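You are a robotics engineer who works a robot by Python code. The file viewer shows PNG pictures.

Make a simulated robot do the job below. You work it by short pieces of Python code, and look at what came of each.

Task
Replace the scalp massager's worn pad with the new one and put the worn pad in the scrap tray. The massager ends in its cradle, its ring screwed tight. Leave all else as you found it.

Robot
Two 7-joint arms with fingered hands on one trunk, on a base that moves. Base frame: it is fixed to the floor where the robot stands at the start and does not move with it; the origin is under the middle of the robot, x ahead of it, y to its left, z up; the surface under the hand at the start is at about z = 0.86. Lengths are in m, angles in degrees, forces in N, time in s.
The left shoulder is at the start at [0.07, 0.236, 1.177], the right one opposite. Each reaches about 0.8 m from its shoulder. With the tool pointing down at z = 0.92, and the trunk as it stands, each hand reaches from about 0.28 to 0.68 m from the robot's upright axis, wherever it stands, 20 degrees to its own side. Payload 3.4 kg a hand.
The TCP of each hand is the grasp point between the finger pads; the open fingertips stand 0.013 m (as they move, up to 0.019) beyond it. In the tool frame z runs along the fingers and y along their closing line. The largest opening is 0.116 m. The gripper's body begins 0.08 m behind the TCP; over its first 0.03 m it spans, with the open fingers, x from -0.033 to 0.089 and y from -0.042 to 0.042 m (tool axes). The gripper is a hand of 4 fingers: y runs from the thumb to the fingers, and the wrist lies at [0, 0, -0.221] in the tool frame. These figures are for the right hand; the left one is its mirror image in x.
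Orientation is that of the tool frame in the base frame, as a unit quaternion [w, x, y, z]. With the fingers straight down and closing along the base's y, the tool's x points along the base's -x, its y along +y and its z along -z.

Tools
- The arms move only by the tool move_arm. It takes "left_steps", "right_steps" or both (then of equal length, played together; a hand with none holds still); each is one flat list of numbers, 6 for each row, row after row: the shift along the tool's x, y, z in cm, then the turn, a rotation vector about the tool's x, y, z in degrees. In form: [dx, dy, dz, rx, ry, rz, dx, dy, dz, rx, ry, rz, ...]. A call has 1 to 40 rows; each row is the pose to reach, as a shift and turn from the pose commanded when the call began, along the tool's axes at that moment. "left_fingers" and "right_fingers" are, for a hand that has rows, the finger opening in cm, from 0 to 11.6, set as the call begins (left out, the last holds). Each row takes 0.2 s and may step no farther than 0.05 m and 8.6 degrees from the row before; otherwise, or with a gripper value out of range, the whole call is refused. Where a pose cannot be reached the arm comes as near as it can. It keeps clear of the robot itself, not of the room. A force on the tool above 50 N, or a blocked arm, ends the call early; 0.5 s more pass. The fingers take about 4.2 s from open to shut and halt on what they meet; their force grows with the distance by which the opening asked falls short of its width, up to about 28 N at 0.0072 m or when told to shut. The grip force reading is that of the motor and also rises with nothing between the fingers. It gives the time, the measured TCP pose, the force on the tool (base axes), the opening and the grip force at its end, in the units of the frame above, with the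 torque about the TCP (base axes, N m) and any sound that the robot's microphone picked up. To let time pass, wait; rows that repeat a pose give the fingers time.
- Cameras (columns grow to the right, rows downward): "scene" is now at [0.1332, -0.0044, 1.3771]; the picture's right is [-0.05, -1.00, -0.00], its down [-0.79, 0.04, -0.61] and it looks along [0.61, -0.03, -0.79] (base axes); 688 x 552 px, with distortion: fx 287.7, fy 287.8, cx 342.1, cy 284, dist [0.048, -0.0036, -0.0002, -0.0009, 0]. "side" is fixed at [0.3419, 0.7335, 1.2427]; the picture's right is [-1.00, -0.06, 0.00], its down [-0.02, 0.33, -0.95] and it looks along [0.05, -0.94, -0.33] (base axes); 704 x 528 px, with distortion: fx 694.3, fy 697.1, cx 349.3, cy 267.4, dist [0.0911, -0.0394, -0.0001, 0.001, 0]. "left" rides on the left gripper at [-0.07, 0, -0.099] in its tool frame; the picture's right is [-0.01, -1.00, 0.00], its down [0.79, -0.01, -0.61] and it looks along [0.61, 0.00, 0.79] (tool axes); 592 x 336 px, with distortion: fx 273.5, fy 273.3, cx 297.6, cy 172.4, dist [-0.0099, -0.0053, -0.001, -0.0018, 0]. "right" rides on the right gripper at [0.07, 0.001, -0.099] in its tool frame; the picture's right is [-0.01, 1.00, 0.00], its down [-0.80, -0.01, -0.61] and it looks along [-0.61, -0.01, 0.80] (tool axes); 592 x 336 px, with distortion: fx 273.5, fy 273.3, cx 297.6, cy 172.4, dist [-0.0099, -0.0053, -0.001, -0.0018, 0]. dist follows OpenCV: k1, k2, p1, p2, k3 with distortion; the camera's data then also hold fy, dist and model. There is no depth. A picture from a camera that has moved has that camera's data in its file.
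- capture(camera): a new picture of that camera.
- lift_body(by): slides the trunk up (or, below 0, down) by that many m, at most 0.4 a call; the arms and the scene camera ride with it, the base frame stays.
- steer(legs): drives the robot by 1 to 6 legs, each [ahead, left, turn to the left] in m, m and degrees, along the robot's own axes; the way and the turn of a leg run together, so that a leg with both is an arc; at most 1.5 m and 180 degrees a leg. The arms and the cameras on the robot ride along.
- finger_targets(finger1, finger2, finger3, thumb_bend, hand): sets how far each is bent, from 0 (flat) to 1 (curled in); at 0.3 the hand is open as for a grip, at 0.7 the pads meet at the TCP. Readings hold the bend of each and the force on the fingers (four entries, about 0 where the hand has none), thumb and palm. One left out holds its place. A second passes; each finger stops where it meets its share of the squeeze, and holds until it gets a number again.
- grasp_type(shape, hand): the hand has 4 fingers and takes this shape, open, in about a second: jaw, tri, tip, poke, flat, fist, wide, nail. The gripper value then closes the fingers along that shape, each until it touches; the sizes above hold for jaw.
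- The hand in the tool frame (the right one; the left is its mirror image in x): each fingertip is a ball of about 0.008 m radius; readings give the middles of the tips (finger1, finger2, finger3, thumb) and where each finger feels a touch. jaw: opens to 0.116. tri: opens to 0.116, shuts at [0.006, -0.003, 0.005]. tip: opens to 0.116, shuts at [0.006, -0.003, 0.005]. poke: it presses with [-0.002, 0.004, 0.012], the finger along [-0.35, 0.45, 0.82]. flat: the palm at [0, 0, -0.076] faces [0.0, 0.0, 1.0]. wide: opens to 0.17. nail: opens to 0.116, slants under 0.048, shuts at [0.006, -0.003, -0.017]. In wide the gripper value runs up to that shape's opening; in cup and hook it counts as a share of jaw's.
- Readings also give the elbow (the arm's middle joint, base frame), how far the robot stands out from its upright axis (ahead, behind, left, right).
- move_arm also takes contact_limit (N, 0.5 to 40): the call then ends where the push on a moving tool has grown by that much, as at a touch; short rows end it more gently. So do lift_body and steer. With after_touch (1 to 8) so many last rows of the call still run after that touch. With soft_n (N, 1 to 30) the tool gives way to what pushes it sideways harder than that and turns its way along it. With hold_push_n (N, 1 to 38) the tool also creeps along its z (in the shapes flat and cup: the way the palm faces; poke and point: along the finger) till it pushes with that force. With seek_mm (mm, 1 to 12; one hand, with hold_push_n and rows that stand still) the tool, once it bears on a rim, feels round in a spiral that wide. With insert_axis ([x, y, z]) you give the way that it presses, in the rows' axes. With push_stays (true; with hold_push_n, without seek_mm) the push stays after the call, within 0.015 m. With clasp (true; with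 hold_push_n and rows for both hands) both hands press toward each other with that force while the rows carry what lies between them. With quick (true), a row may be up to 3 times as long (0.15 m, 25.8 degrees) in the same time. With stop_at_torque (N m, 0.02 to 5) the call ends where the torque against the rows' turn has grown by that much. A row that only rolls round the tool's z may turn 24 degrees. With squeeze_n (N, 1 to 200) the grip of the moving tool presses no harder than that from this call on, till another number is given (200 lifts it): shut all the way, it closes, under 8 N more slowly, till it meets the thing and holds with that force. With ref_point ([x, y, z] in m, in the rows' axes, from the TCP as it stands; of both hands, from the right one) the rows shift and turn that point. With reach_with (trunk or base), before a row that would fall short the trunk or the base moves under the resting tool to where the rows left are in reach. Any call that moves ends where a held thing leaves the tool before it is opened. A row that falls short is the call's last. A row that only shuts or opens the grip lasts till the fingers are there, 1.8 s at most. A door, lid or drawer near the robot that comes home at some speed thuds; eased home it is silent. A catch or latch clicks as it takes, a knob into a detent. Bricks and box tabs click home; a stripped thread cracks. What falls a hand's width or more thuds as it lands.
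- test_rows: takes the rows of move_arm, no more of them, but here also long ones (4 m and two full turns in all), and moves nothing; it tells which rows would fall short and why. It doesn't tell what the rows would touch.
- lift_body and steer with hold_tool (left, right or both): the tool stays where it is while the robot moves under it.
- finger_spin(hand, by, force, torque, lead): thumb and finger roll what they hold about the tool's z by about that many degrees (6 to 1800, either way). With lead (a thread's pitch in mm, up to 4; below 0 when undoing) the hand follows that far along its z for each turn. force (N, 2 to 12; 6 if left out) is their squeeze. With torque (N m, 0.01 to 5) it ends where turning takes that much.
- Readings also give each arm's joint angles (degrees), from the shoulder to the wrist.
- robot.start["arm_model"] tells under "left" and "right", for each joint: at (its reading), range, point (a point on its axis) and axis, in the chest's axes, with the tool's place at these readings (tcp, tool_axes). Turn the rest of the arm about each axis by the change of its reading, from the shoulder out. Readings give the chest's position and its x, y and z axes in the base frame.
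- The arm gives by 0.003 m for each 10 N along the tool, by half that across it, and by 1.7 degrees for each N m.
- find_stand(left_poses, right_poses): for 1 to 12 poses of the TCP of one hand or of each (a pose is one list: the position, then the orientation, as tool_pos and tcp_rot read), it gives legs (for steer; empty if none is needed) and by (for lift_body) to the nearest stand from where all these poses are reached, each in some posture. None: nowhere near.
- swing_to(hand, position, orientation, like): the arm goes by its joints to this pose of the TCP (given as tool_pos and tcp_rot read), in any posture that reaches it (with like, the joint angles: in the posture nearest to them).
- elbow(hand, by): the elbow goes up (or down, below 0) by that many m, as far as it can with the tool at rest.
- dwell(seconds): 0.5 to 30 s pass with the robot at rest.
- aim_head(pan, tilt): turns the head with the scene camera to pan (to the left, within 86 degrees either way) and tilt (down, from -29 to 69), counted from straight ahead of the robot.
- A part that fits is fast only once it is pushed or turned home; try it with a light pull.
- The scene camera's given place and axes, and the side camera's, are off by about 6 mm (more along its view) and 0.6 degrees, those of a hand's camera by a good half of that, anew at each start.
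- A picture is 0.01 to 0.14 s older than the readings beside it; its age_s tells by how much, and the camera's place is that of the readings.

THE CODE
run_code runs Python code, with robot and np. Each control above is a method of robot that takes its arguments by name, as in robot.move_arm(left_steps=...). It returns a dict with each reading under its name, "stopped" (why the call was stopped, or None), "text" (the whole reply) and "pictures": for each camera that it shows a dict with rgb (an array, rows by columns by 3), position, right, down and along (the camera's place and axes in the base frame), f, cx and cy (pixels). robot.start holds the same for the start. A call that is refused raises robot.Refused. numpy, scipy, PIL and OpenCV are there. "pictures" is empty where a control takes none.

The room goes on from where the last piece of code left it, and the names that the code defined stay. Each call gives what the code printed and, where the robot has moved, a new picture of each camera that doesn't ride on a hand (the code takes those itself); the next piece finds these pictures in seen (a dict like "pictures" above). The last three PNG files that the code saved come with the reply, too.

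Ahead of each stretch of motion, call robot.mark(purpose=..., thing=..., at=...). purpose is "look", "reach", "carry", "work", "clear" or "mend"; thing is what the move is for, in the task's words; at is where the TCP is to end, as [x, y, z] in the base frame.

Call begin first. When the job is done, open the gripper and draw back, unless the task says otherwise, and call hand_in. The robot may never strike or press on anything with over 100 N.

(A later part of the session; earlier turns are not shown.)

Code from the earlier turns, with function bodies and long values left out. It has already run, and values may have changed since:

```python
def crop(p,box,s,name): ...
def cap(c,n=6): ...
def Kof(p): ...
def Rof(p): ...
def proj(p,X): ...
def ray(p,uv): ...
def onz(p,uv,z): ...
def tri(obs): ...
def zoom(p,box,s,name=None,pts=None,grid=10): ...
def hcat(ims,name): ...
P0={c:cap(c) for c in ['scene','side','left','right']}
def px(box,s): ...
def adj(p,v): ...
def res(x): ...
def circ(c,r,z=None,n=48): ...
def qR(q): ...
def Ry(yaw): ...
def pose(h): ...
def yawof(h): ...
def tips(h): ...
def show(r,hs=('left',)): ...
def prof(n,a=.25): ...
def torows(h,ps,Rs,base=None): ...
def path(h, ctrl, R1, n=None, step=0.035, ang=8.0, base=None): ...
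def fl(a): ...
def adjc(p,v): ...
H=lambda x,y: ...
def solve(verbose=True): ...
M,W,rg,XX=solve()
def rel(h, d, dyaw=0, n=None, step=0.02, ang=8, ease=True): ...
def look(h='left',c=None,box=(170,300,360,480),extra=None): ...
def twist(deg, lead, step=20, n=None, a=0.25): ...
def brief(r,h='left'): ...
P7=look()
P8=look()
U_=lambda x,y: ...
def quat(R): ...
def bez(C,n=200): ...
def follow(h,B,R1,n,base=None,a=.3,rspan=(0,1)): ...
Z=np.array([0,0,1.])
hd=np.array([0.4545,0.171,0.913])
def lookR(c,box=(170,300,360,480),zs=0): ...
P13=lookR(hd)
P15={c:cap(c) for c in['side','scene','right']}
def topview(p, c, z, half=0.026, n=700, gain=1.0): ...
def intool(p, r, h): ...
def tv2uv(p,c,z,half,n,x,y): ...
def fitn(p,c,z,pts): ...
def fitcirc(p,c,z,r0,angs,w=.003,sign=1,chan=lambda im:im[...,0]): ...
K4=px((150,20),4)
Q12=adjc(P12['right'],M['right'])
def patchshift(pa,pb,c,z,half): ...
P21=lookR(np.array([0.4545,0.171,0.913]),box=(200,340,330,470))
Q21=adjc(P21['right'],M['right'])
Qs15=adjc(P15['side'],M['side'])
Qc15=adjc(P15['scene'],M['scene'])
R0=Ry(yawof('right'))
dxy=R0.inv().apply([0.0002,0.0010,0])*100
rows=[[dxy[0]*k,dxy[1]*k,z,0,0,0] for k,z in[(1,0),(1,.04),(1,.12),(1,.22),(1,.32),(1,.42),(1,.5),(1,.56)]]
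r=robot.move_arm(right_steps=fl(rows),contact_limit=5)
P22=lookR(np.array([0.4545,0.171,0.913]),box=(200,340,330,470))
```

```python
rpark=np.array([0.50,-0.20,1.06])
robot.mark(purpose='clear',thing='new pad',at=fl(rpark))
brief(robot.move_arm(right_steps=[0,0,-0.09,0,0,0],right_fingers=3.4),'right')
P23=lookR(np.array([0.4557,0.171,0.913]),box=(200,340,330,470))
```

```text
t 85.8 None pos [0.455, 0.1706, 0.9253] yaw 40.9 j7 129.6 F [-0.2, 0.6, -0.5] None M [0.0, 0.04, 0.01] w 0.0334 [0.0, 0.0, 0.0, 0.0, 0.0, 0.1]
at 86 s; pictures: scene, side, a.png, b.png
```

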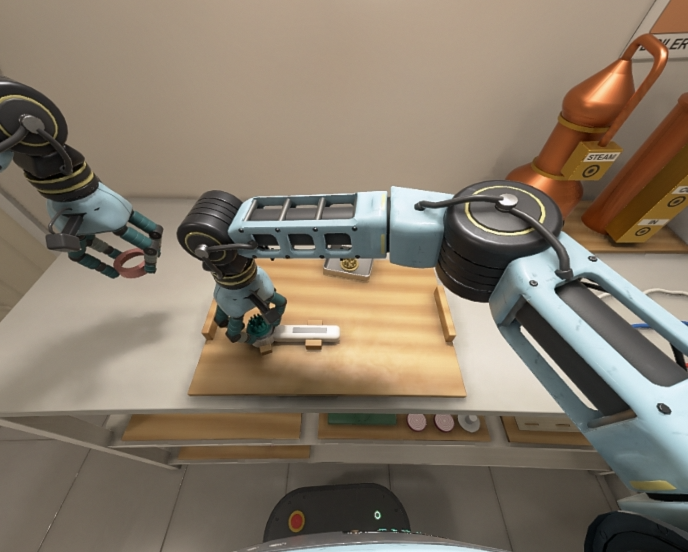

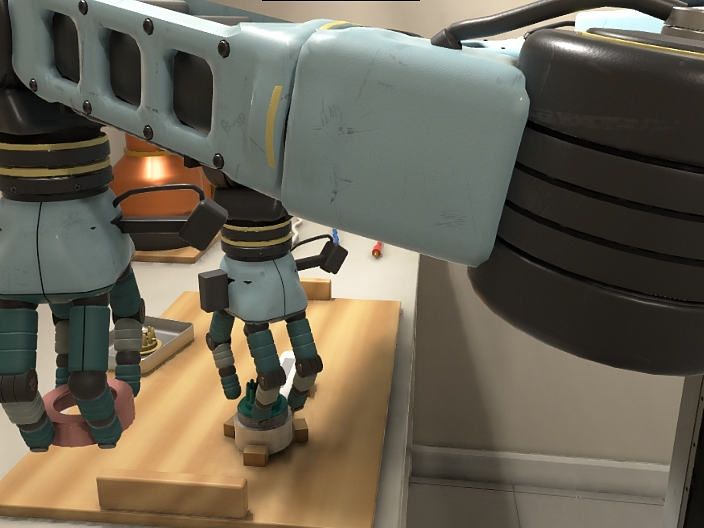

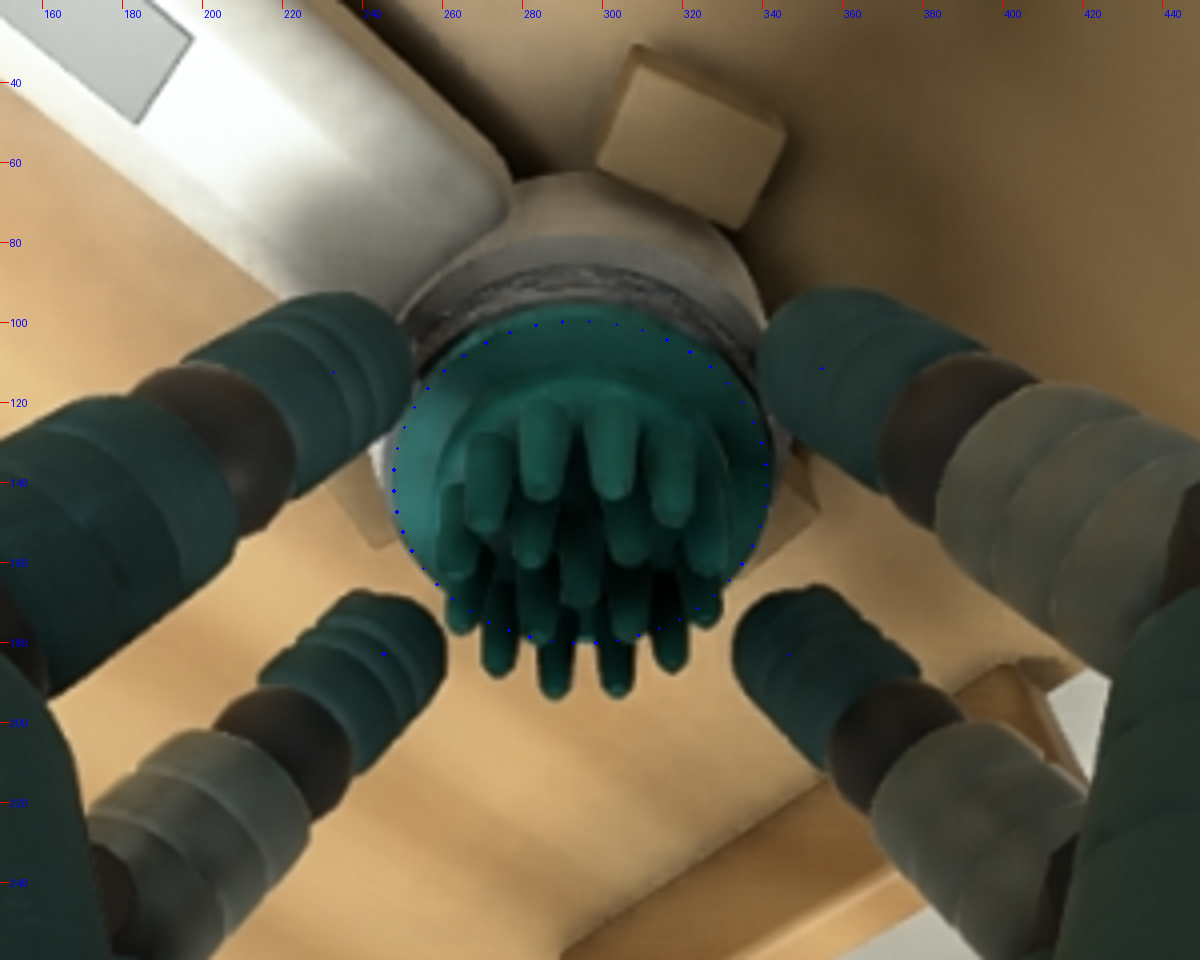

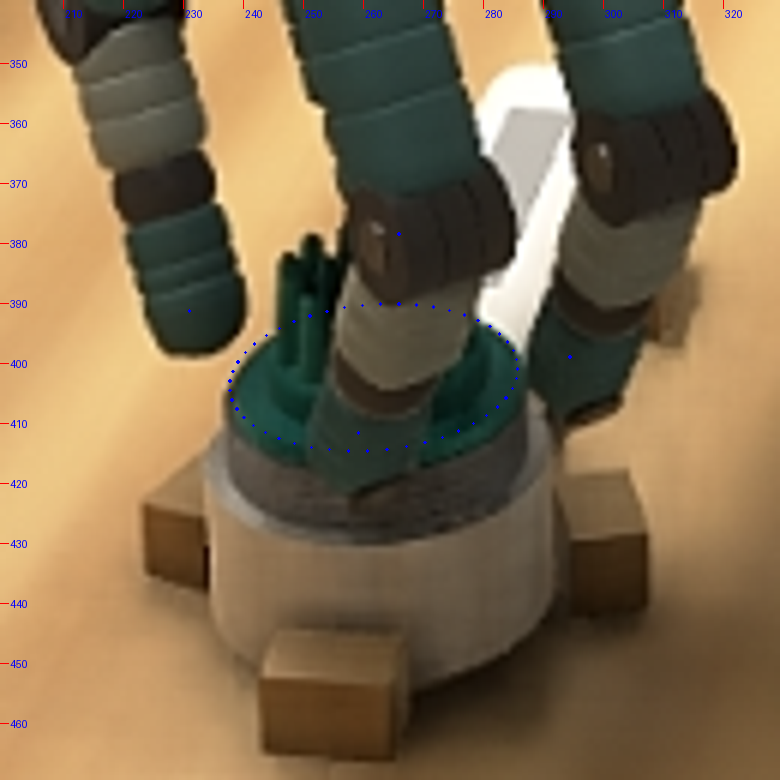

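```python
p0=pose('right')[0]
rr=follow('right',np.vstack([bez([p0,p0+.028*Z]),bez([p0+.028*Z,p0+.12*Z,rpark])]),Ry(10),17,a=.35,rspan=(.08,1))
p0=pose('left')[0];tg=np.array([0.4562,0.1707,0.952])
rl=follow('left',bez([p0,tg+.06*Z,tg]),Ry(178),11)
N=20;rr=np.vstack([rr,np.repeat(rr[-1:],N-len(rr),0)]);rl=np.vstack([np.zeros((N-len(rl),6)),rl])
t=robot.test_rows(left_steps=fl(rl),right_steps=fl(rr))['text'];print(t)
if t.startswith('every'):
    robot.mark(purpose='carry',thing="massager's ring",at=[0.456,0.171,0.919])
    r=robot.move_arm(left_steps=fl(rl),right_steps=fl(rr),right_fingers=8.0);show(r,('left',))
    P24=look(box=(200,330,330,470));P24['r']=r
```

```text
every row is in reach
left fingertips at the last pose, as now bent (base frame): [[0.435, 0.144, 0.948], [0.473, 0.143, 0.948], [0.475, 0.195, 0.948], [0.437, 0.197, 0.948]]
right fingertips at the last pose, as now bent (base frame): [[0.476, -0.178, 1.054], [0.513, -0.172, 1.055], [0.522, -0.221, 1.054], [0.484, -0.228, 1.054]]
t 91.4 stopped None
left yaw 178.1 zaxis [-0.0059  0.0041 -1.    ]
   left_tool_pos [0.4532, 0.1712, 0.9522]
   left_contact_force [0.3, -1.0, -0.1]
   left_moment [-0.02, -0.01, -0.01]
   left_width 0.0402
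   left_grip_force 15.8
   left_shape jaw
   left_bend [0.58, 0.58, 0.58, 0.56]
   left_finger forces [13.9, 13.3, 14.3, 0.1, 13.1, 0.0]
   left_fingertips [[-0.019, 0.0262, 0.0042], [0.0188, 0.0259, 0.0034], [0.0187, -0.0255, 0.0038], [-0.019, -0.0264, 0.0036]]
   left_touch [[-0.0149, 0.0219, 0.0038], [0.0149, 0.0232, 0.0043], [0.0163, -0.0222, 0.0037], [-0.0152, -0.0226, 0.0036]]
   left_joint angles [87.7, 44.4, -88.2, 115.2, -91.4, 91.0, 158.8]
   left_elbow [0.3228, 0.4453, 1.1729]
  * left joints allow a turn about the tool's z of [330.0, -10.0]
  * right joints allow a turn about the tool's z of [40.0, -300.0]
at 91 s; pictures: scene, side, a.png, b.png
```

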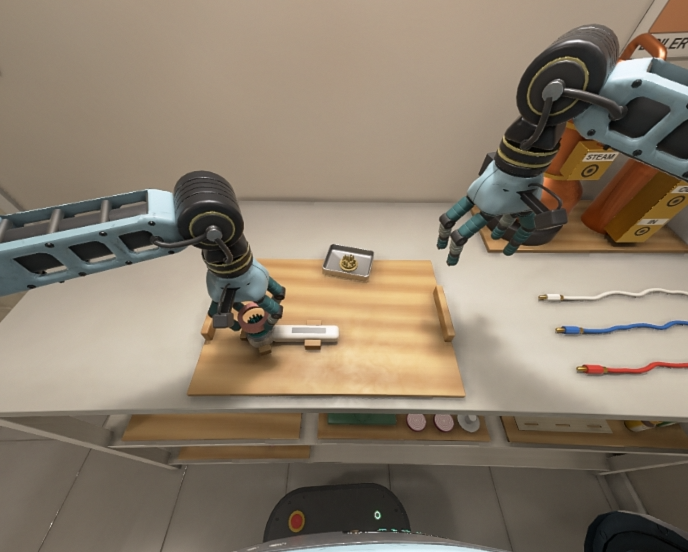

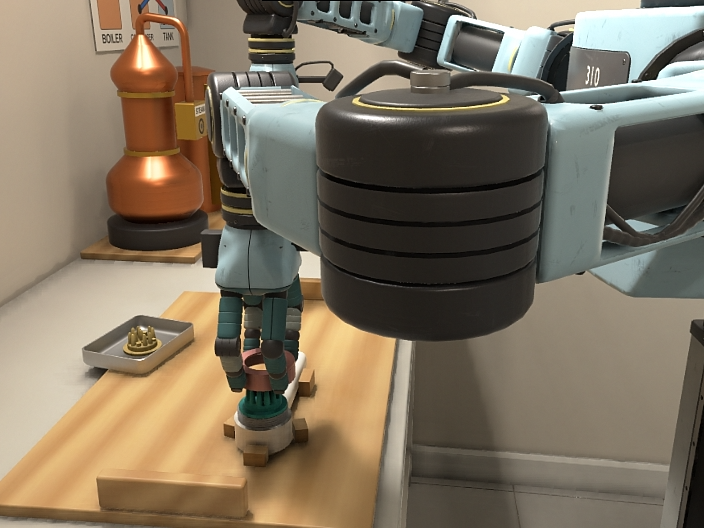

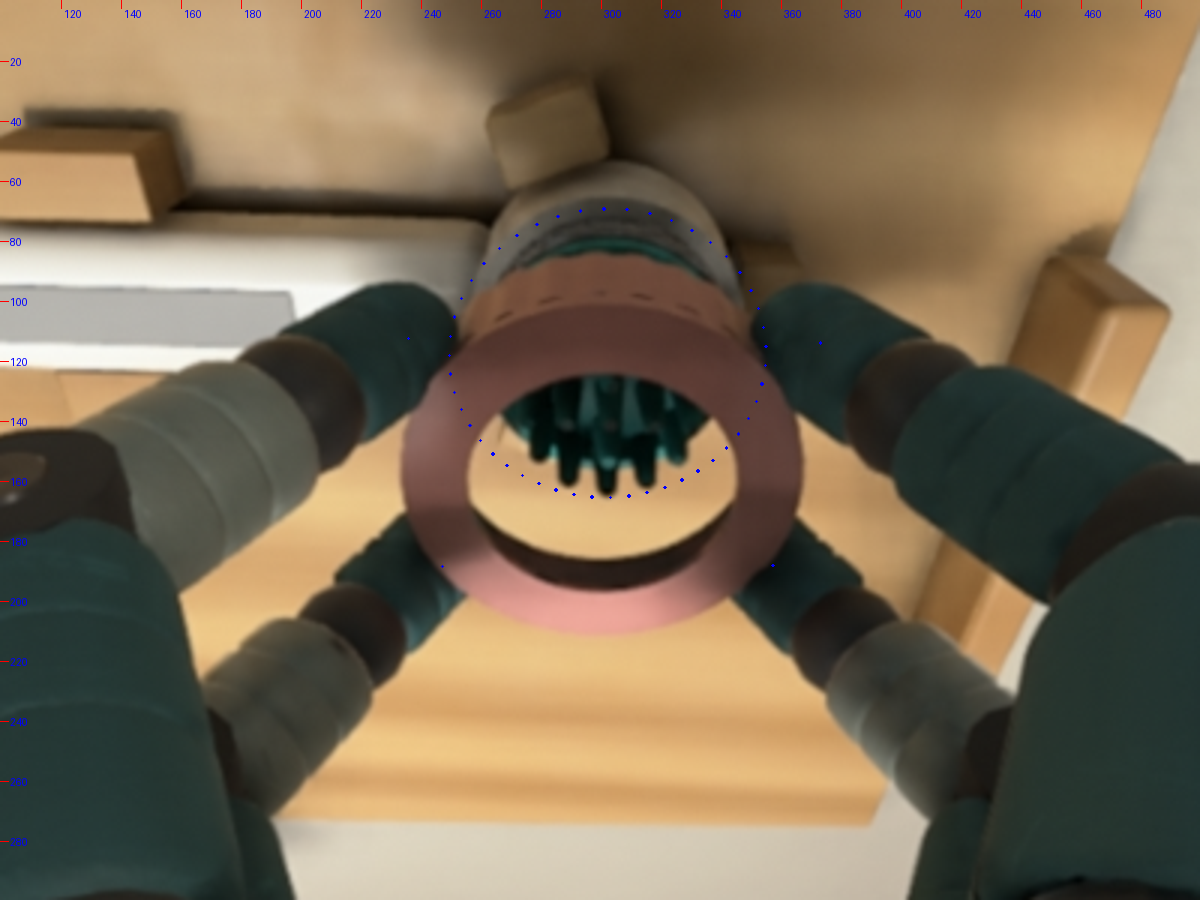

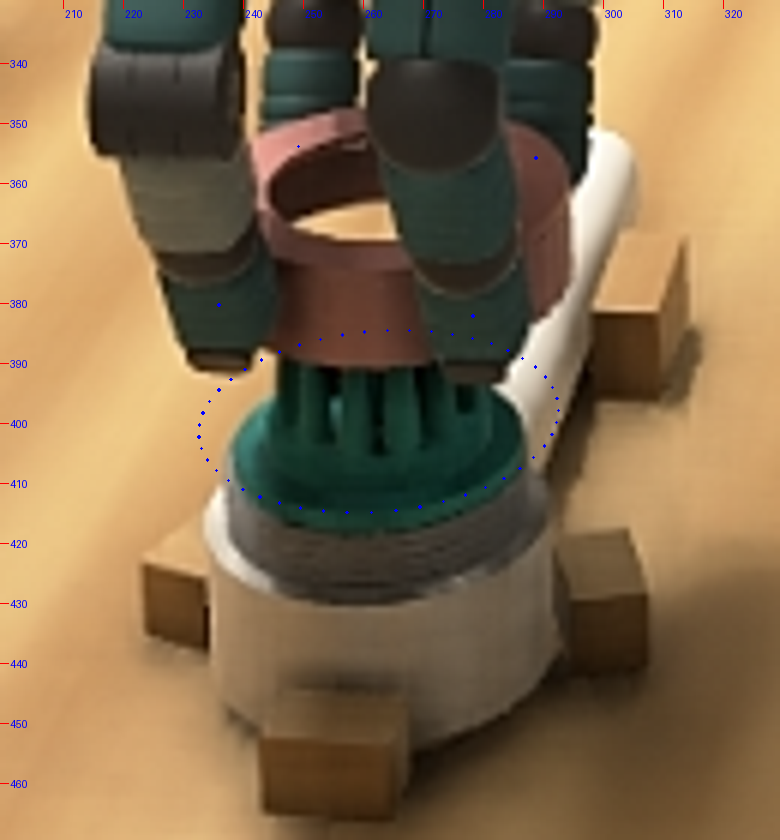

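```python
P24['left']=cap('left',10);P24['side']=cap('side',10)
Q24=adjc(P24['left'],M['left']);Qs=adjc(P24['side'],M['side'])
red=lambda im:(im[...,0]-im[...,1]*1.0-.5*(im[...,1]-im[...,2]))/(im.sum(-1)+20)
grn=lambda im:(im[...,1]-im[...,0])/(im.sum(-1)+20)
for z in(.9545,.9555):
    print('ring hole, left cam',z,fitcirc(Q24,[.4535,.171],z,.0185,np.r_[70:110:4,130:230:5,250:290:4],chan=red))
    print('ring outer, left cam',z,fitcirc(Q24,[.4535,.171],z,.0274,np.r_[-100:100:5],sign=-1,chan=red))
print('pad side',fitcirc(Qs,[.456,.171],.9115,.022,np.r_[-40:40:5,140:220:5],sign=-1,chan=grn))
hcat([topview(Q24,[.456,.171],.931,.03,gain=2),topview(Q24,[.456,.171],.955,.03,gain=1.5)],'a.png')
pts=np.vstack([circ([.456,.171,.955],.0274),circ([.456,.171,.955],.0185),circ([.456,.171,.913],.022),circ([.456,.171,.900],.0265)])
hcat([zoom(Qs,(222,340,305,440),9,pts=pts),zoom(Q24,(225,50,375,220),5,pts=pts)],'b.png')
```

```text
ring hole, left cam 0.9545 (array([0.45469141, 0.16991543, 0.01842177]), np.float64(0.15179595803695503))
ring outer, left cam 0.9545 (array([0.45397014, 0.16977132, 0.0270511 ]), np.float64(0.13567913985299862))
ring hole, left cam 0.9555 (array([0.45387552, 0.16989938, 0.01814055]), np.float64(0.16733891349092825))
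ring outer, left cam 0.9555 (array([0.45323718, 0.16977785, 0.02676657]), np.float64(0.12072593384574587))
pad side (array([0.45536723, 0.17049355, 0.02206207]), np.float64(0.16443182139815743))
at 91 s; pictures: a.png, b.png
```

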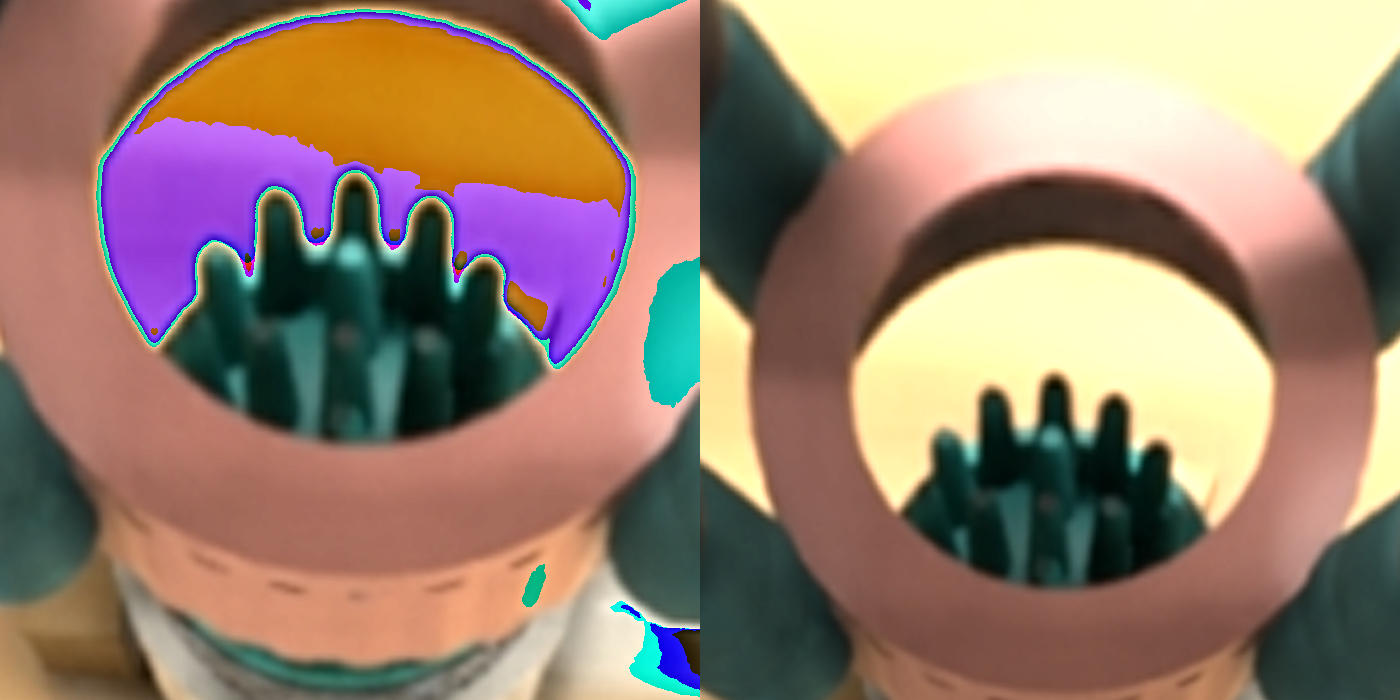

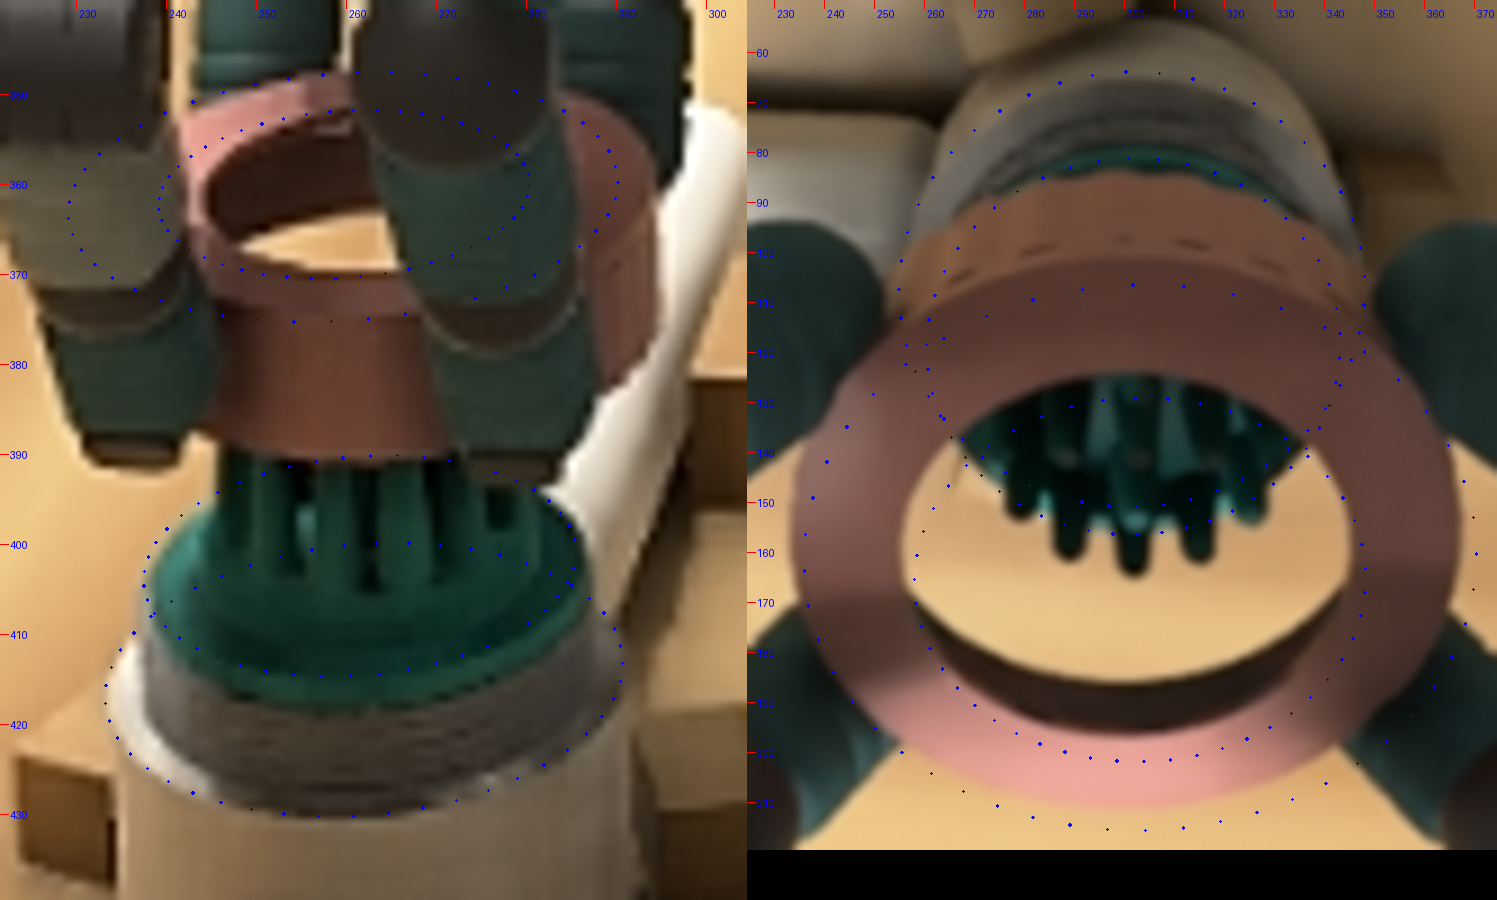

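```python
R0=Ry(yawof('left'));dxy=R0.inv().apply([0.0037,0.0008,0])*100
rows=[[dxy[0]*k,dxy[1]*k,z,0,0,0] for k,z in[(.5,.2),(.9,.7),(1,1.3),(1,1.85),(1,2.2)]]
brief(robot.move_arm(left_steps=fl(rows),contact_limit=5))
def ringcheck(c=(.456,.171)):
    Pn={k:cap(k,8) for k in['side','left']};zt=pose('left')[0][2]+.003
    Ql=adjc(Pn['left'],M['left']);Qs=adjc(Pn['side'],M['side'])
    pts=np.vstack([circ([*c,zt],.0274),circ([*c,zt],.0185),circ([*c,.913],.022),circ([*c,.900],.0265)])
    t=np.radians(np.arange(12)*30-3);nub=np.c_[c[0]+.0133*np.cos(t),c[1]+.0133*np.sin(t),np.full(12,.932)]
    hcat([zoom(Qs,(222,360,305,440),10,pts=pts),zoom(Ql,(225,60,375,220),5,pts=np.vstack([pts,nub]))],'b.png')
    print('ring hole',fitcirc(Ql,c,zt,.0185,np.r_[70:110:4,130:230:5,250:290:4],chan=red))
    hcat([topview(Ql,c,.932,.03,gain=1.6),topview(Ql,c,zt,.03,gain=1.5)],'a.png')
    return Pn
P25=ringcheck()
```

```text
t 93.1 None pos [0.4572, 0.1694, 0.9313] yaw 177.9 j7 158.1 F [-0.3, -0.4, 0.0] None M [0.01, 0.02, -0.01] w 0.0402 [13.9, 13.2, 14.3, 0.1, 12.9, 0.0]
ring hole (array([0.45846224, 0.16985392, 0.01815825]), np.float64(0.1467826339923584))
at 93 s; pictures: scene, side, b.png, a.png
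```

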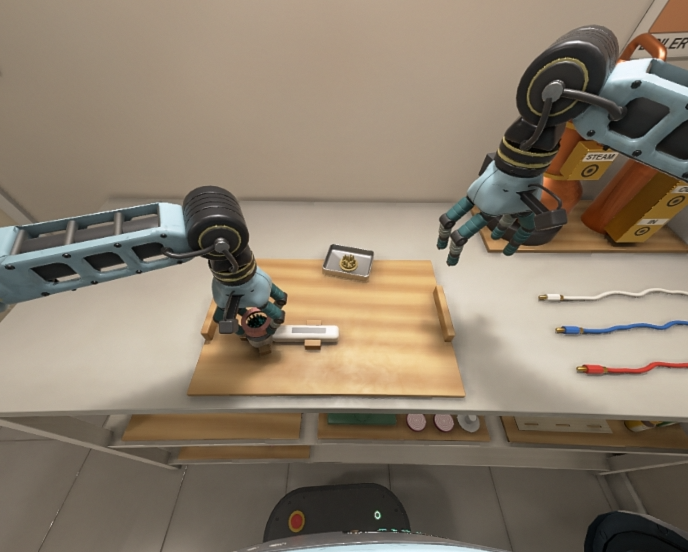

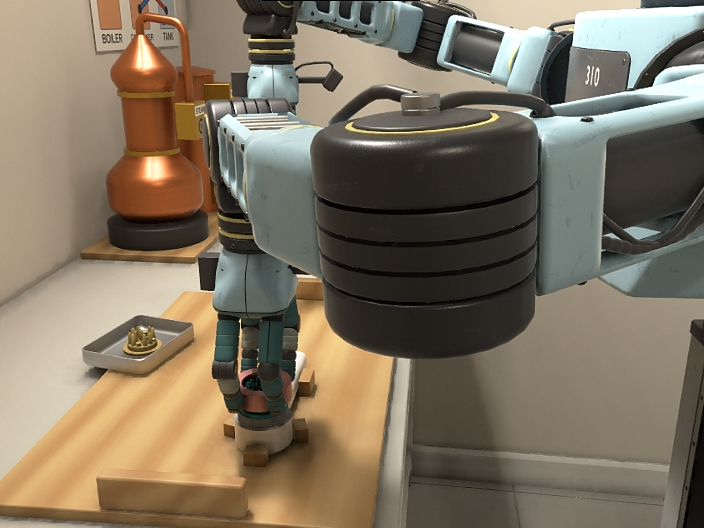

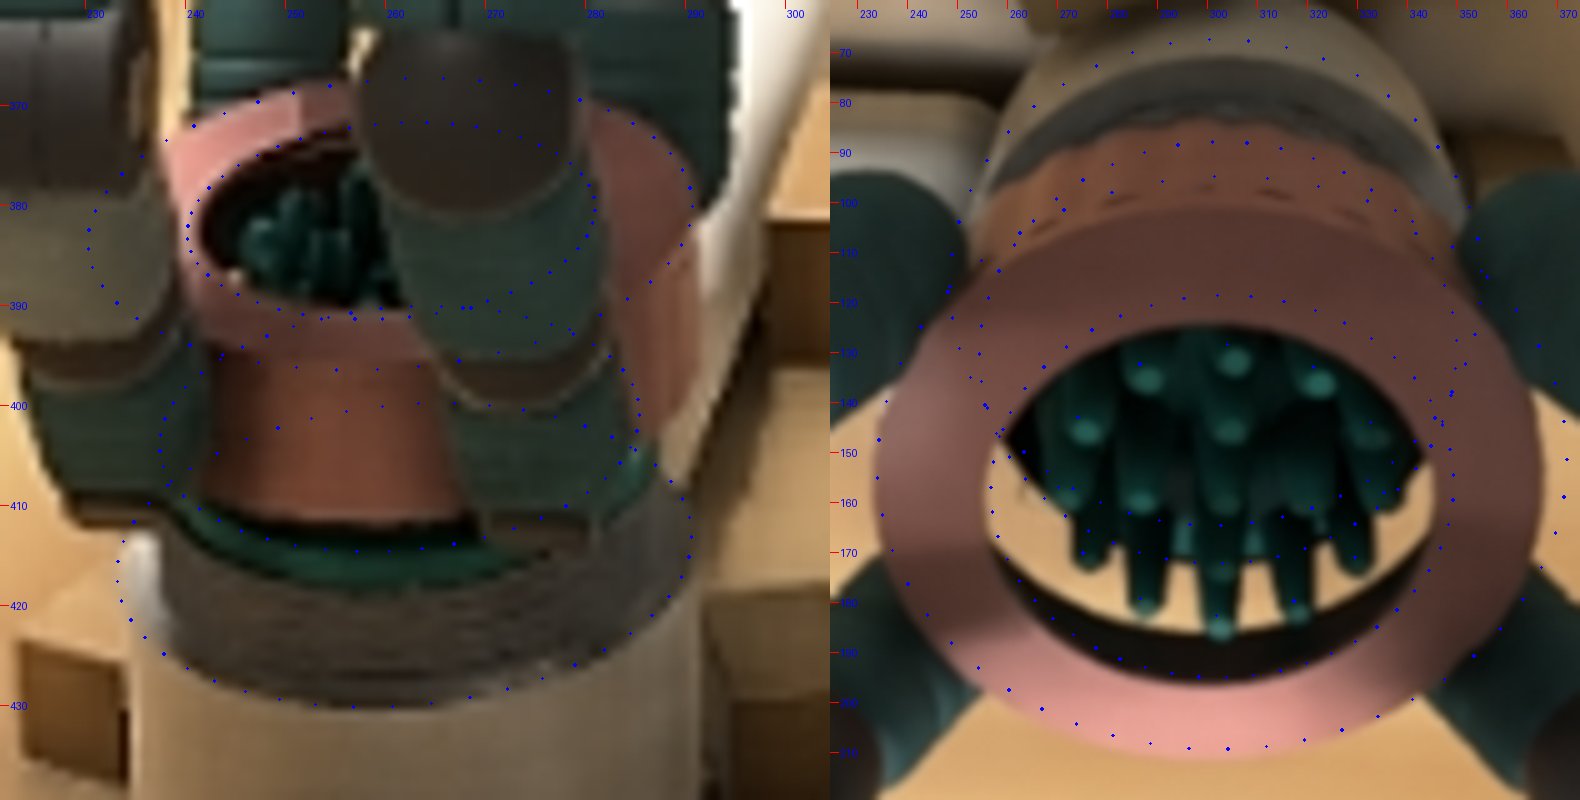

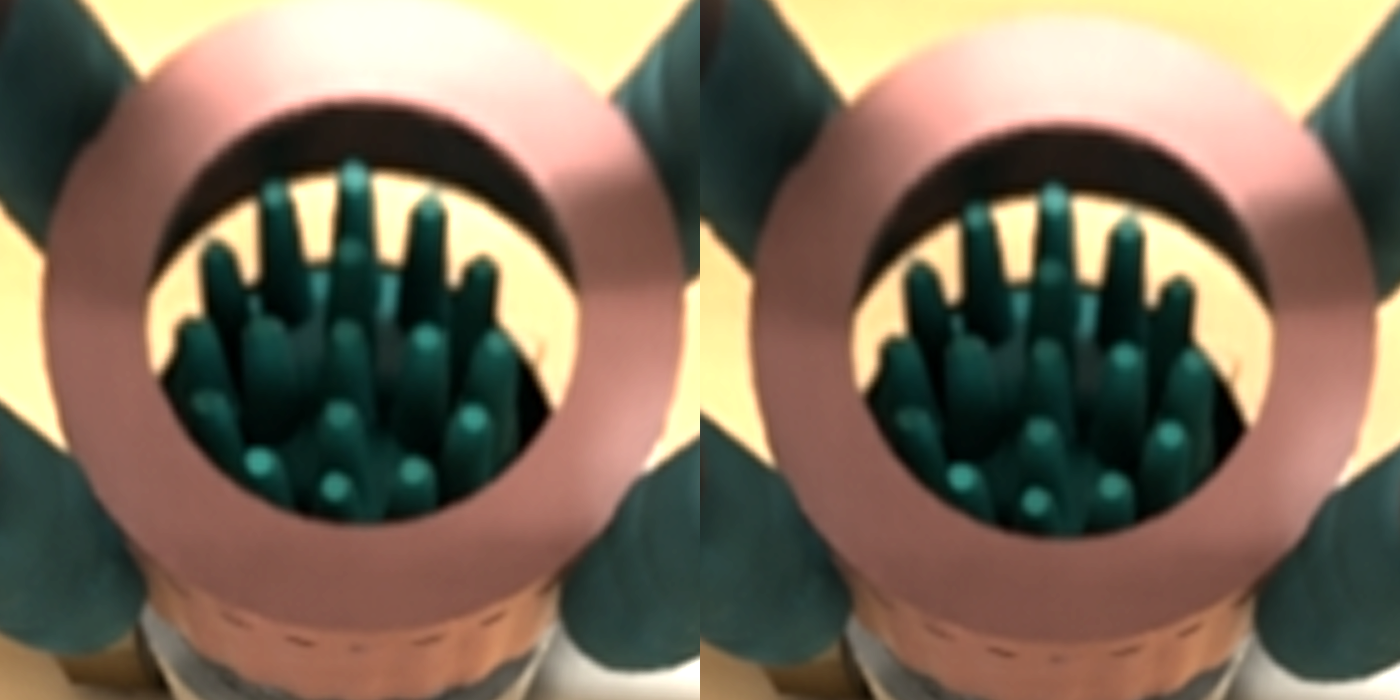

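```python
R0=Ry(yawof('left'));dxy=R0.inv().apply([0.0003,0.0014,0])*100
rows=[[dxy[0]*k,dxy[1]*k,z,0,0,0] for k,z in[(.7,.1),(1,.25),(1,.4),(1,.55),(1,.7),(1,.85),(1,1.0),(1,1.12),(1,1.22),(1,1.32),(1,1.4)]]
brief(robot.move_arm(left_steps=fl(rows),contact_limit=4.5))
P26=ringcheck()
hcat([zoom(p['side'],(222,370,305,460),6) for p in (P7,P8,P26)],'c.png')
```

```text
t 96.1 stopped in row 11 (left hand): the force on the tool changed by as much as was asked; the commanded pose now lies on the row's line, as far along as the tool got pos [0.4574, 0.1712, 0.9176] yaw 178.1 j7 157.9 F [0.0, 0.5, 1.9] None M [-0.03, -0.01, 0.0] w 0.0402 [14.2, 13.8, 15.6, 0.0, 13.9, 0.0]
  * stopped in row 11 (left hand) the force on the tool changed by as much as was asked; the commanded pose now lies on the row's line, as far along as the tool got
ring hole (array([0.45754901, 0.17194026, 0.01709291]), np.float64(0.16339238476818785))
at 96 s; pictures: scene, side, b.png, a.png, c.png
```

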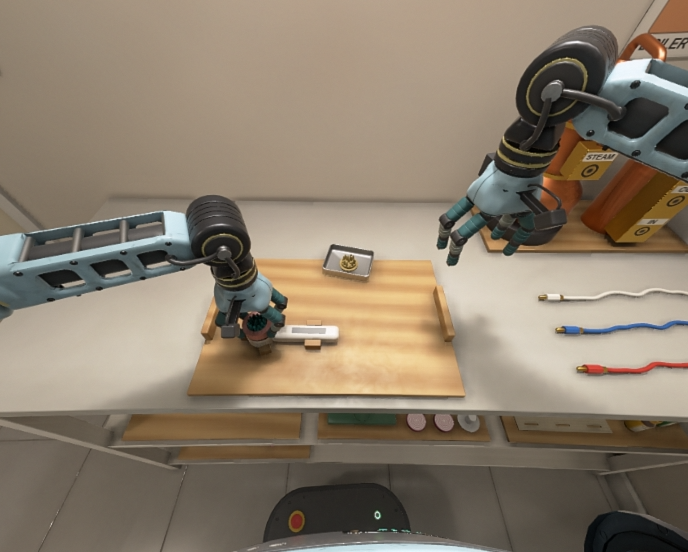

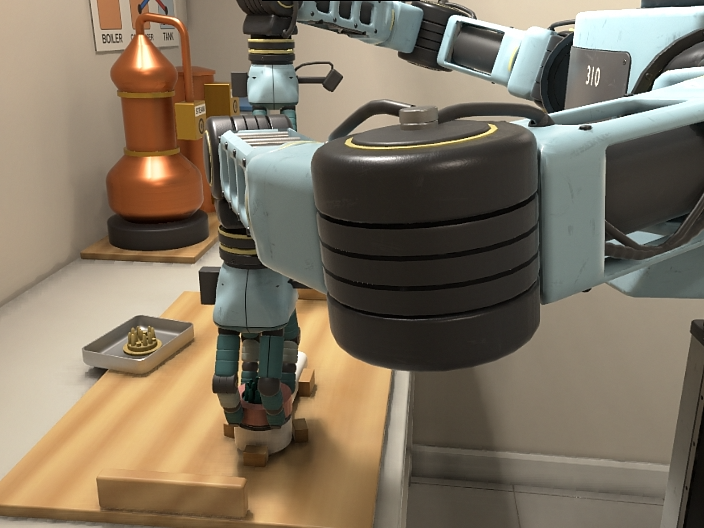

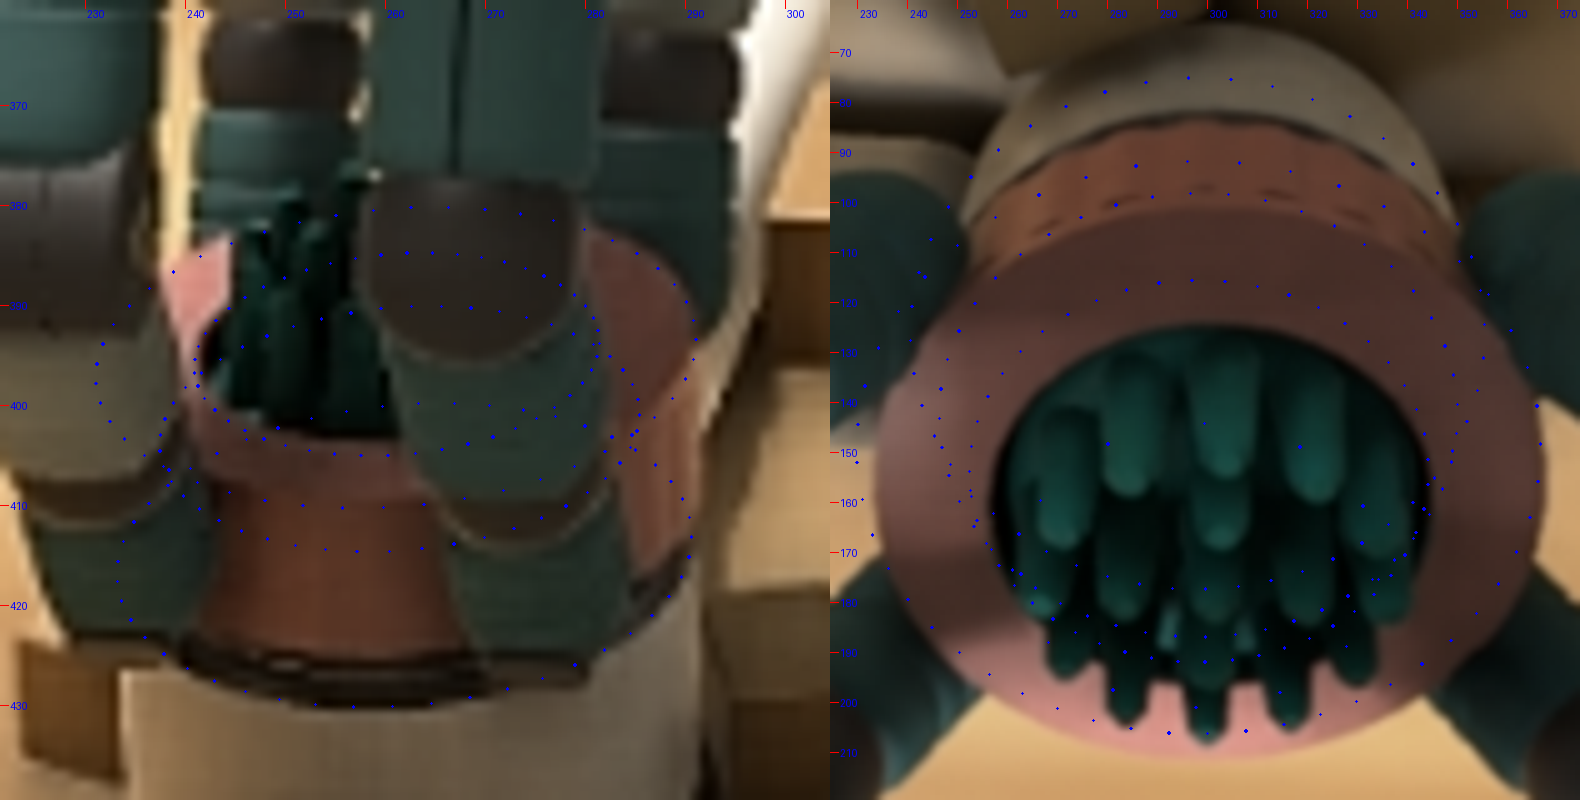

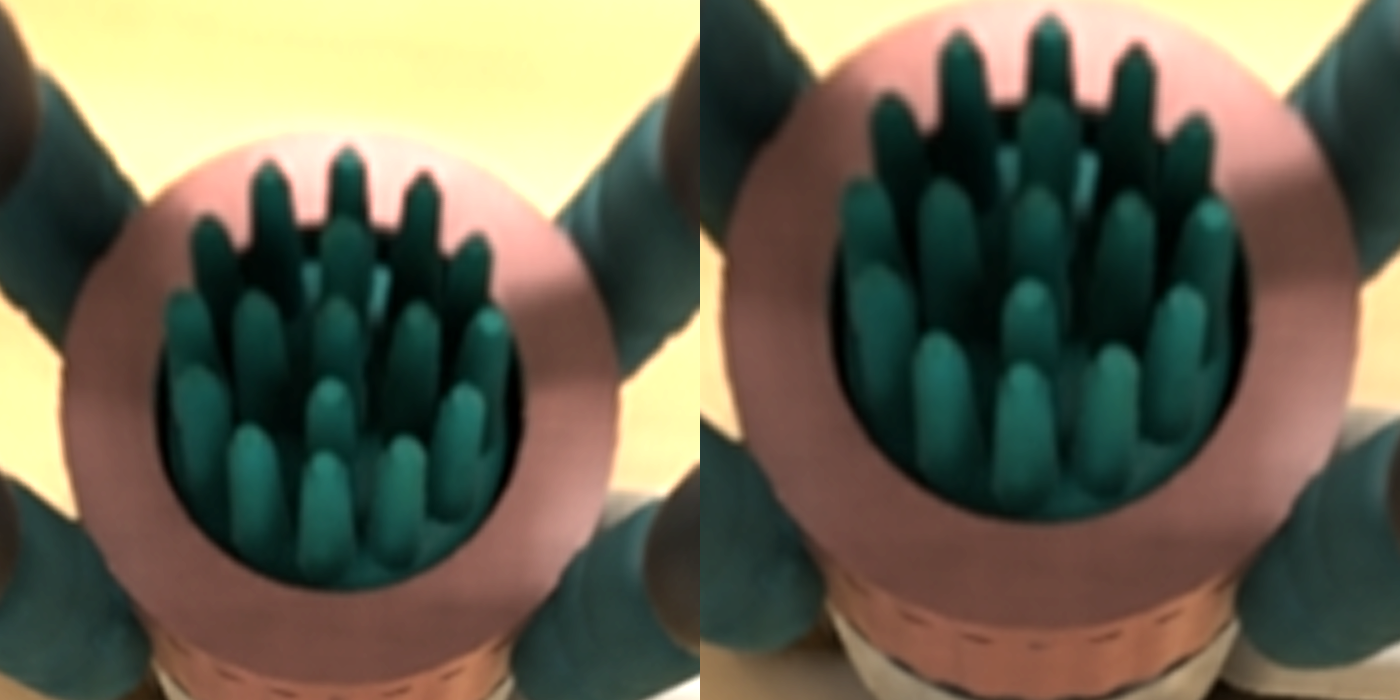

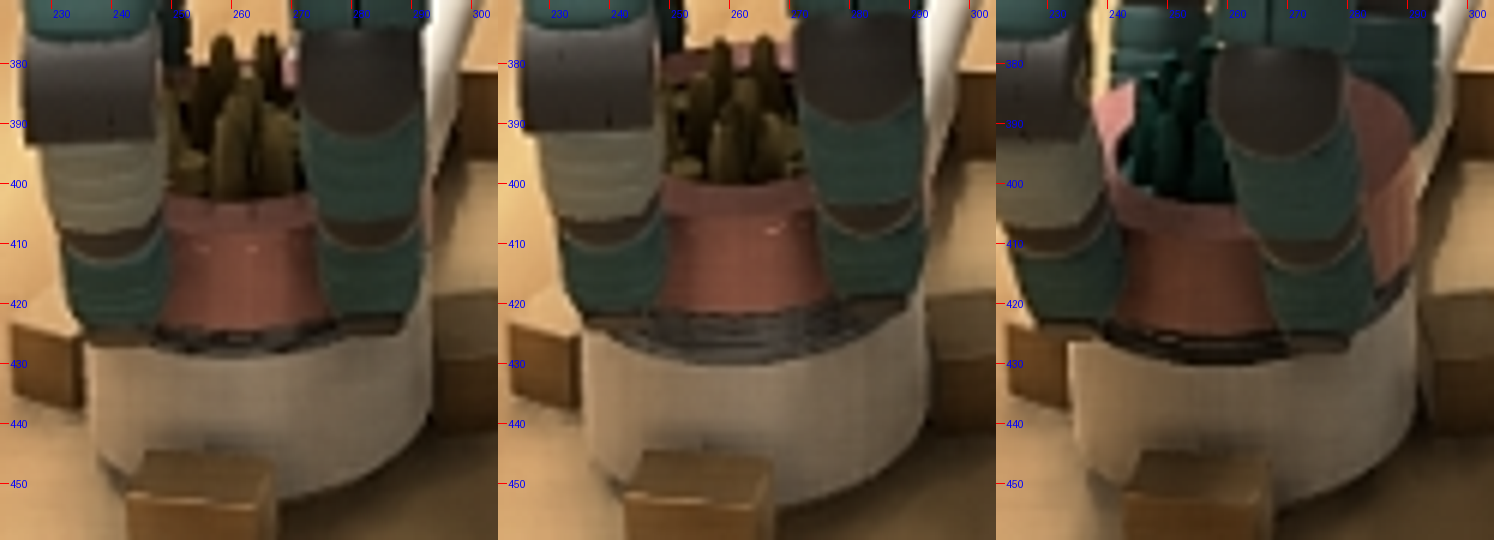

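```python
robot.mark(purpose='work',thing="massager's ring",at=[0.4555,0.171,0.9135])
rows=twist(-320,1.7,step=18,a=.2);rows[:,0]=-0.06*rows[:,5]/320
r=robot.move_arm(left_steps=fl(rows),stop_at_torque=0.4);brief(r)
P27=look(box=(200,340,330,470))
hcat([zoom(p['side'],(222,370,305,460),6) for p in (P0,P26,P27)],'c.png')
```

```text
t 101.3 None pos [0.4568, 0.1715, 0.9163] yaw -142.2 j7 -162.3 F [-2.1, -1.7, 1.6] None M [0.0, 0.01, 0.05] w 0.0398 [15.9, 13.3, 15.0, 0.1, 15.2, 0.0]
at 101 s; pictures: scene, side, a.png, b.png, c.png
```

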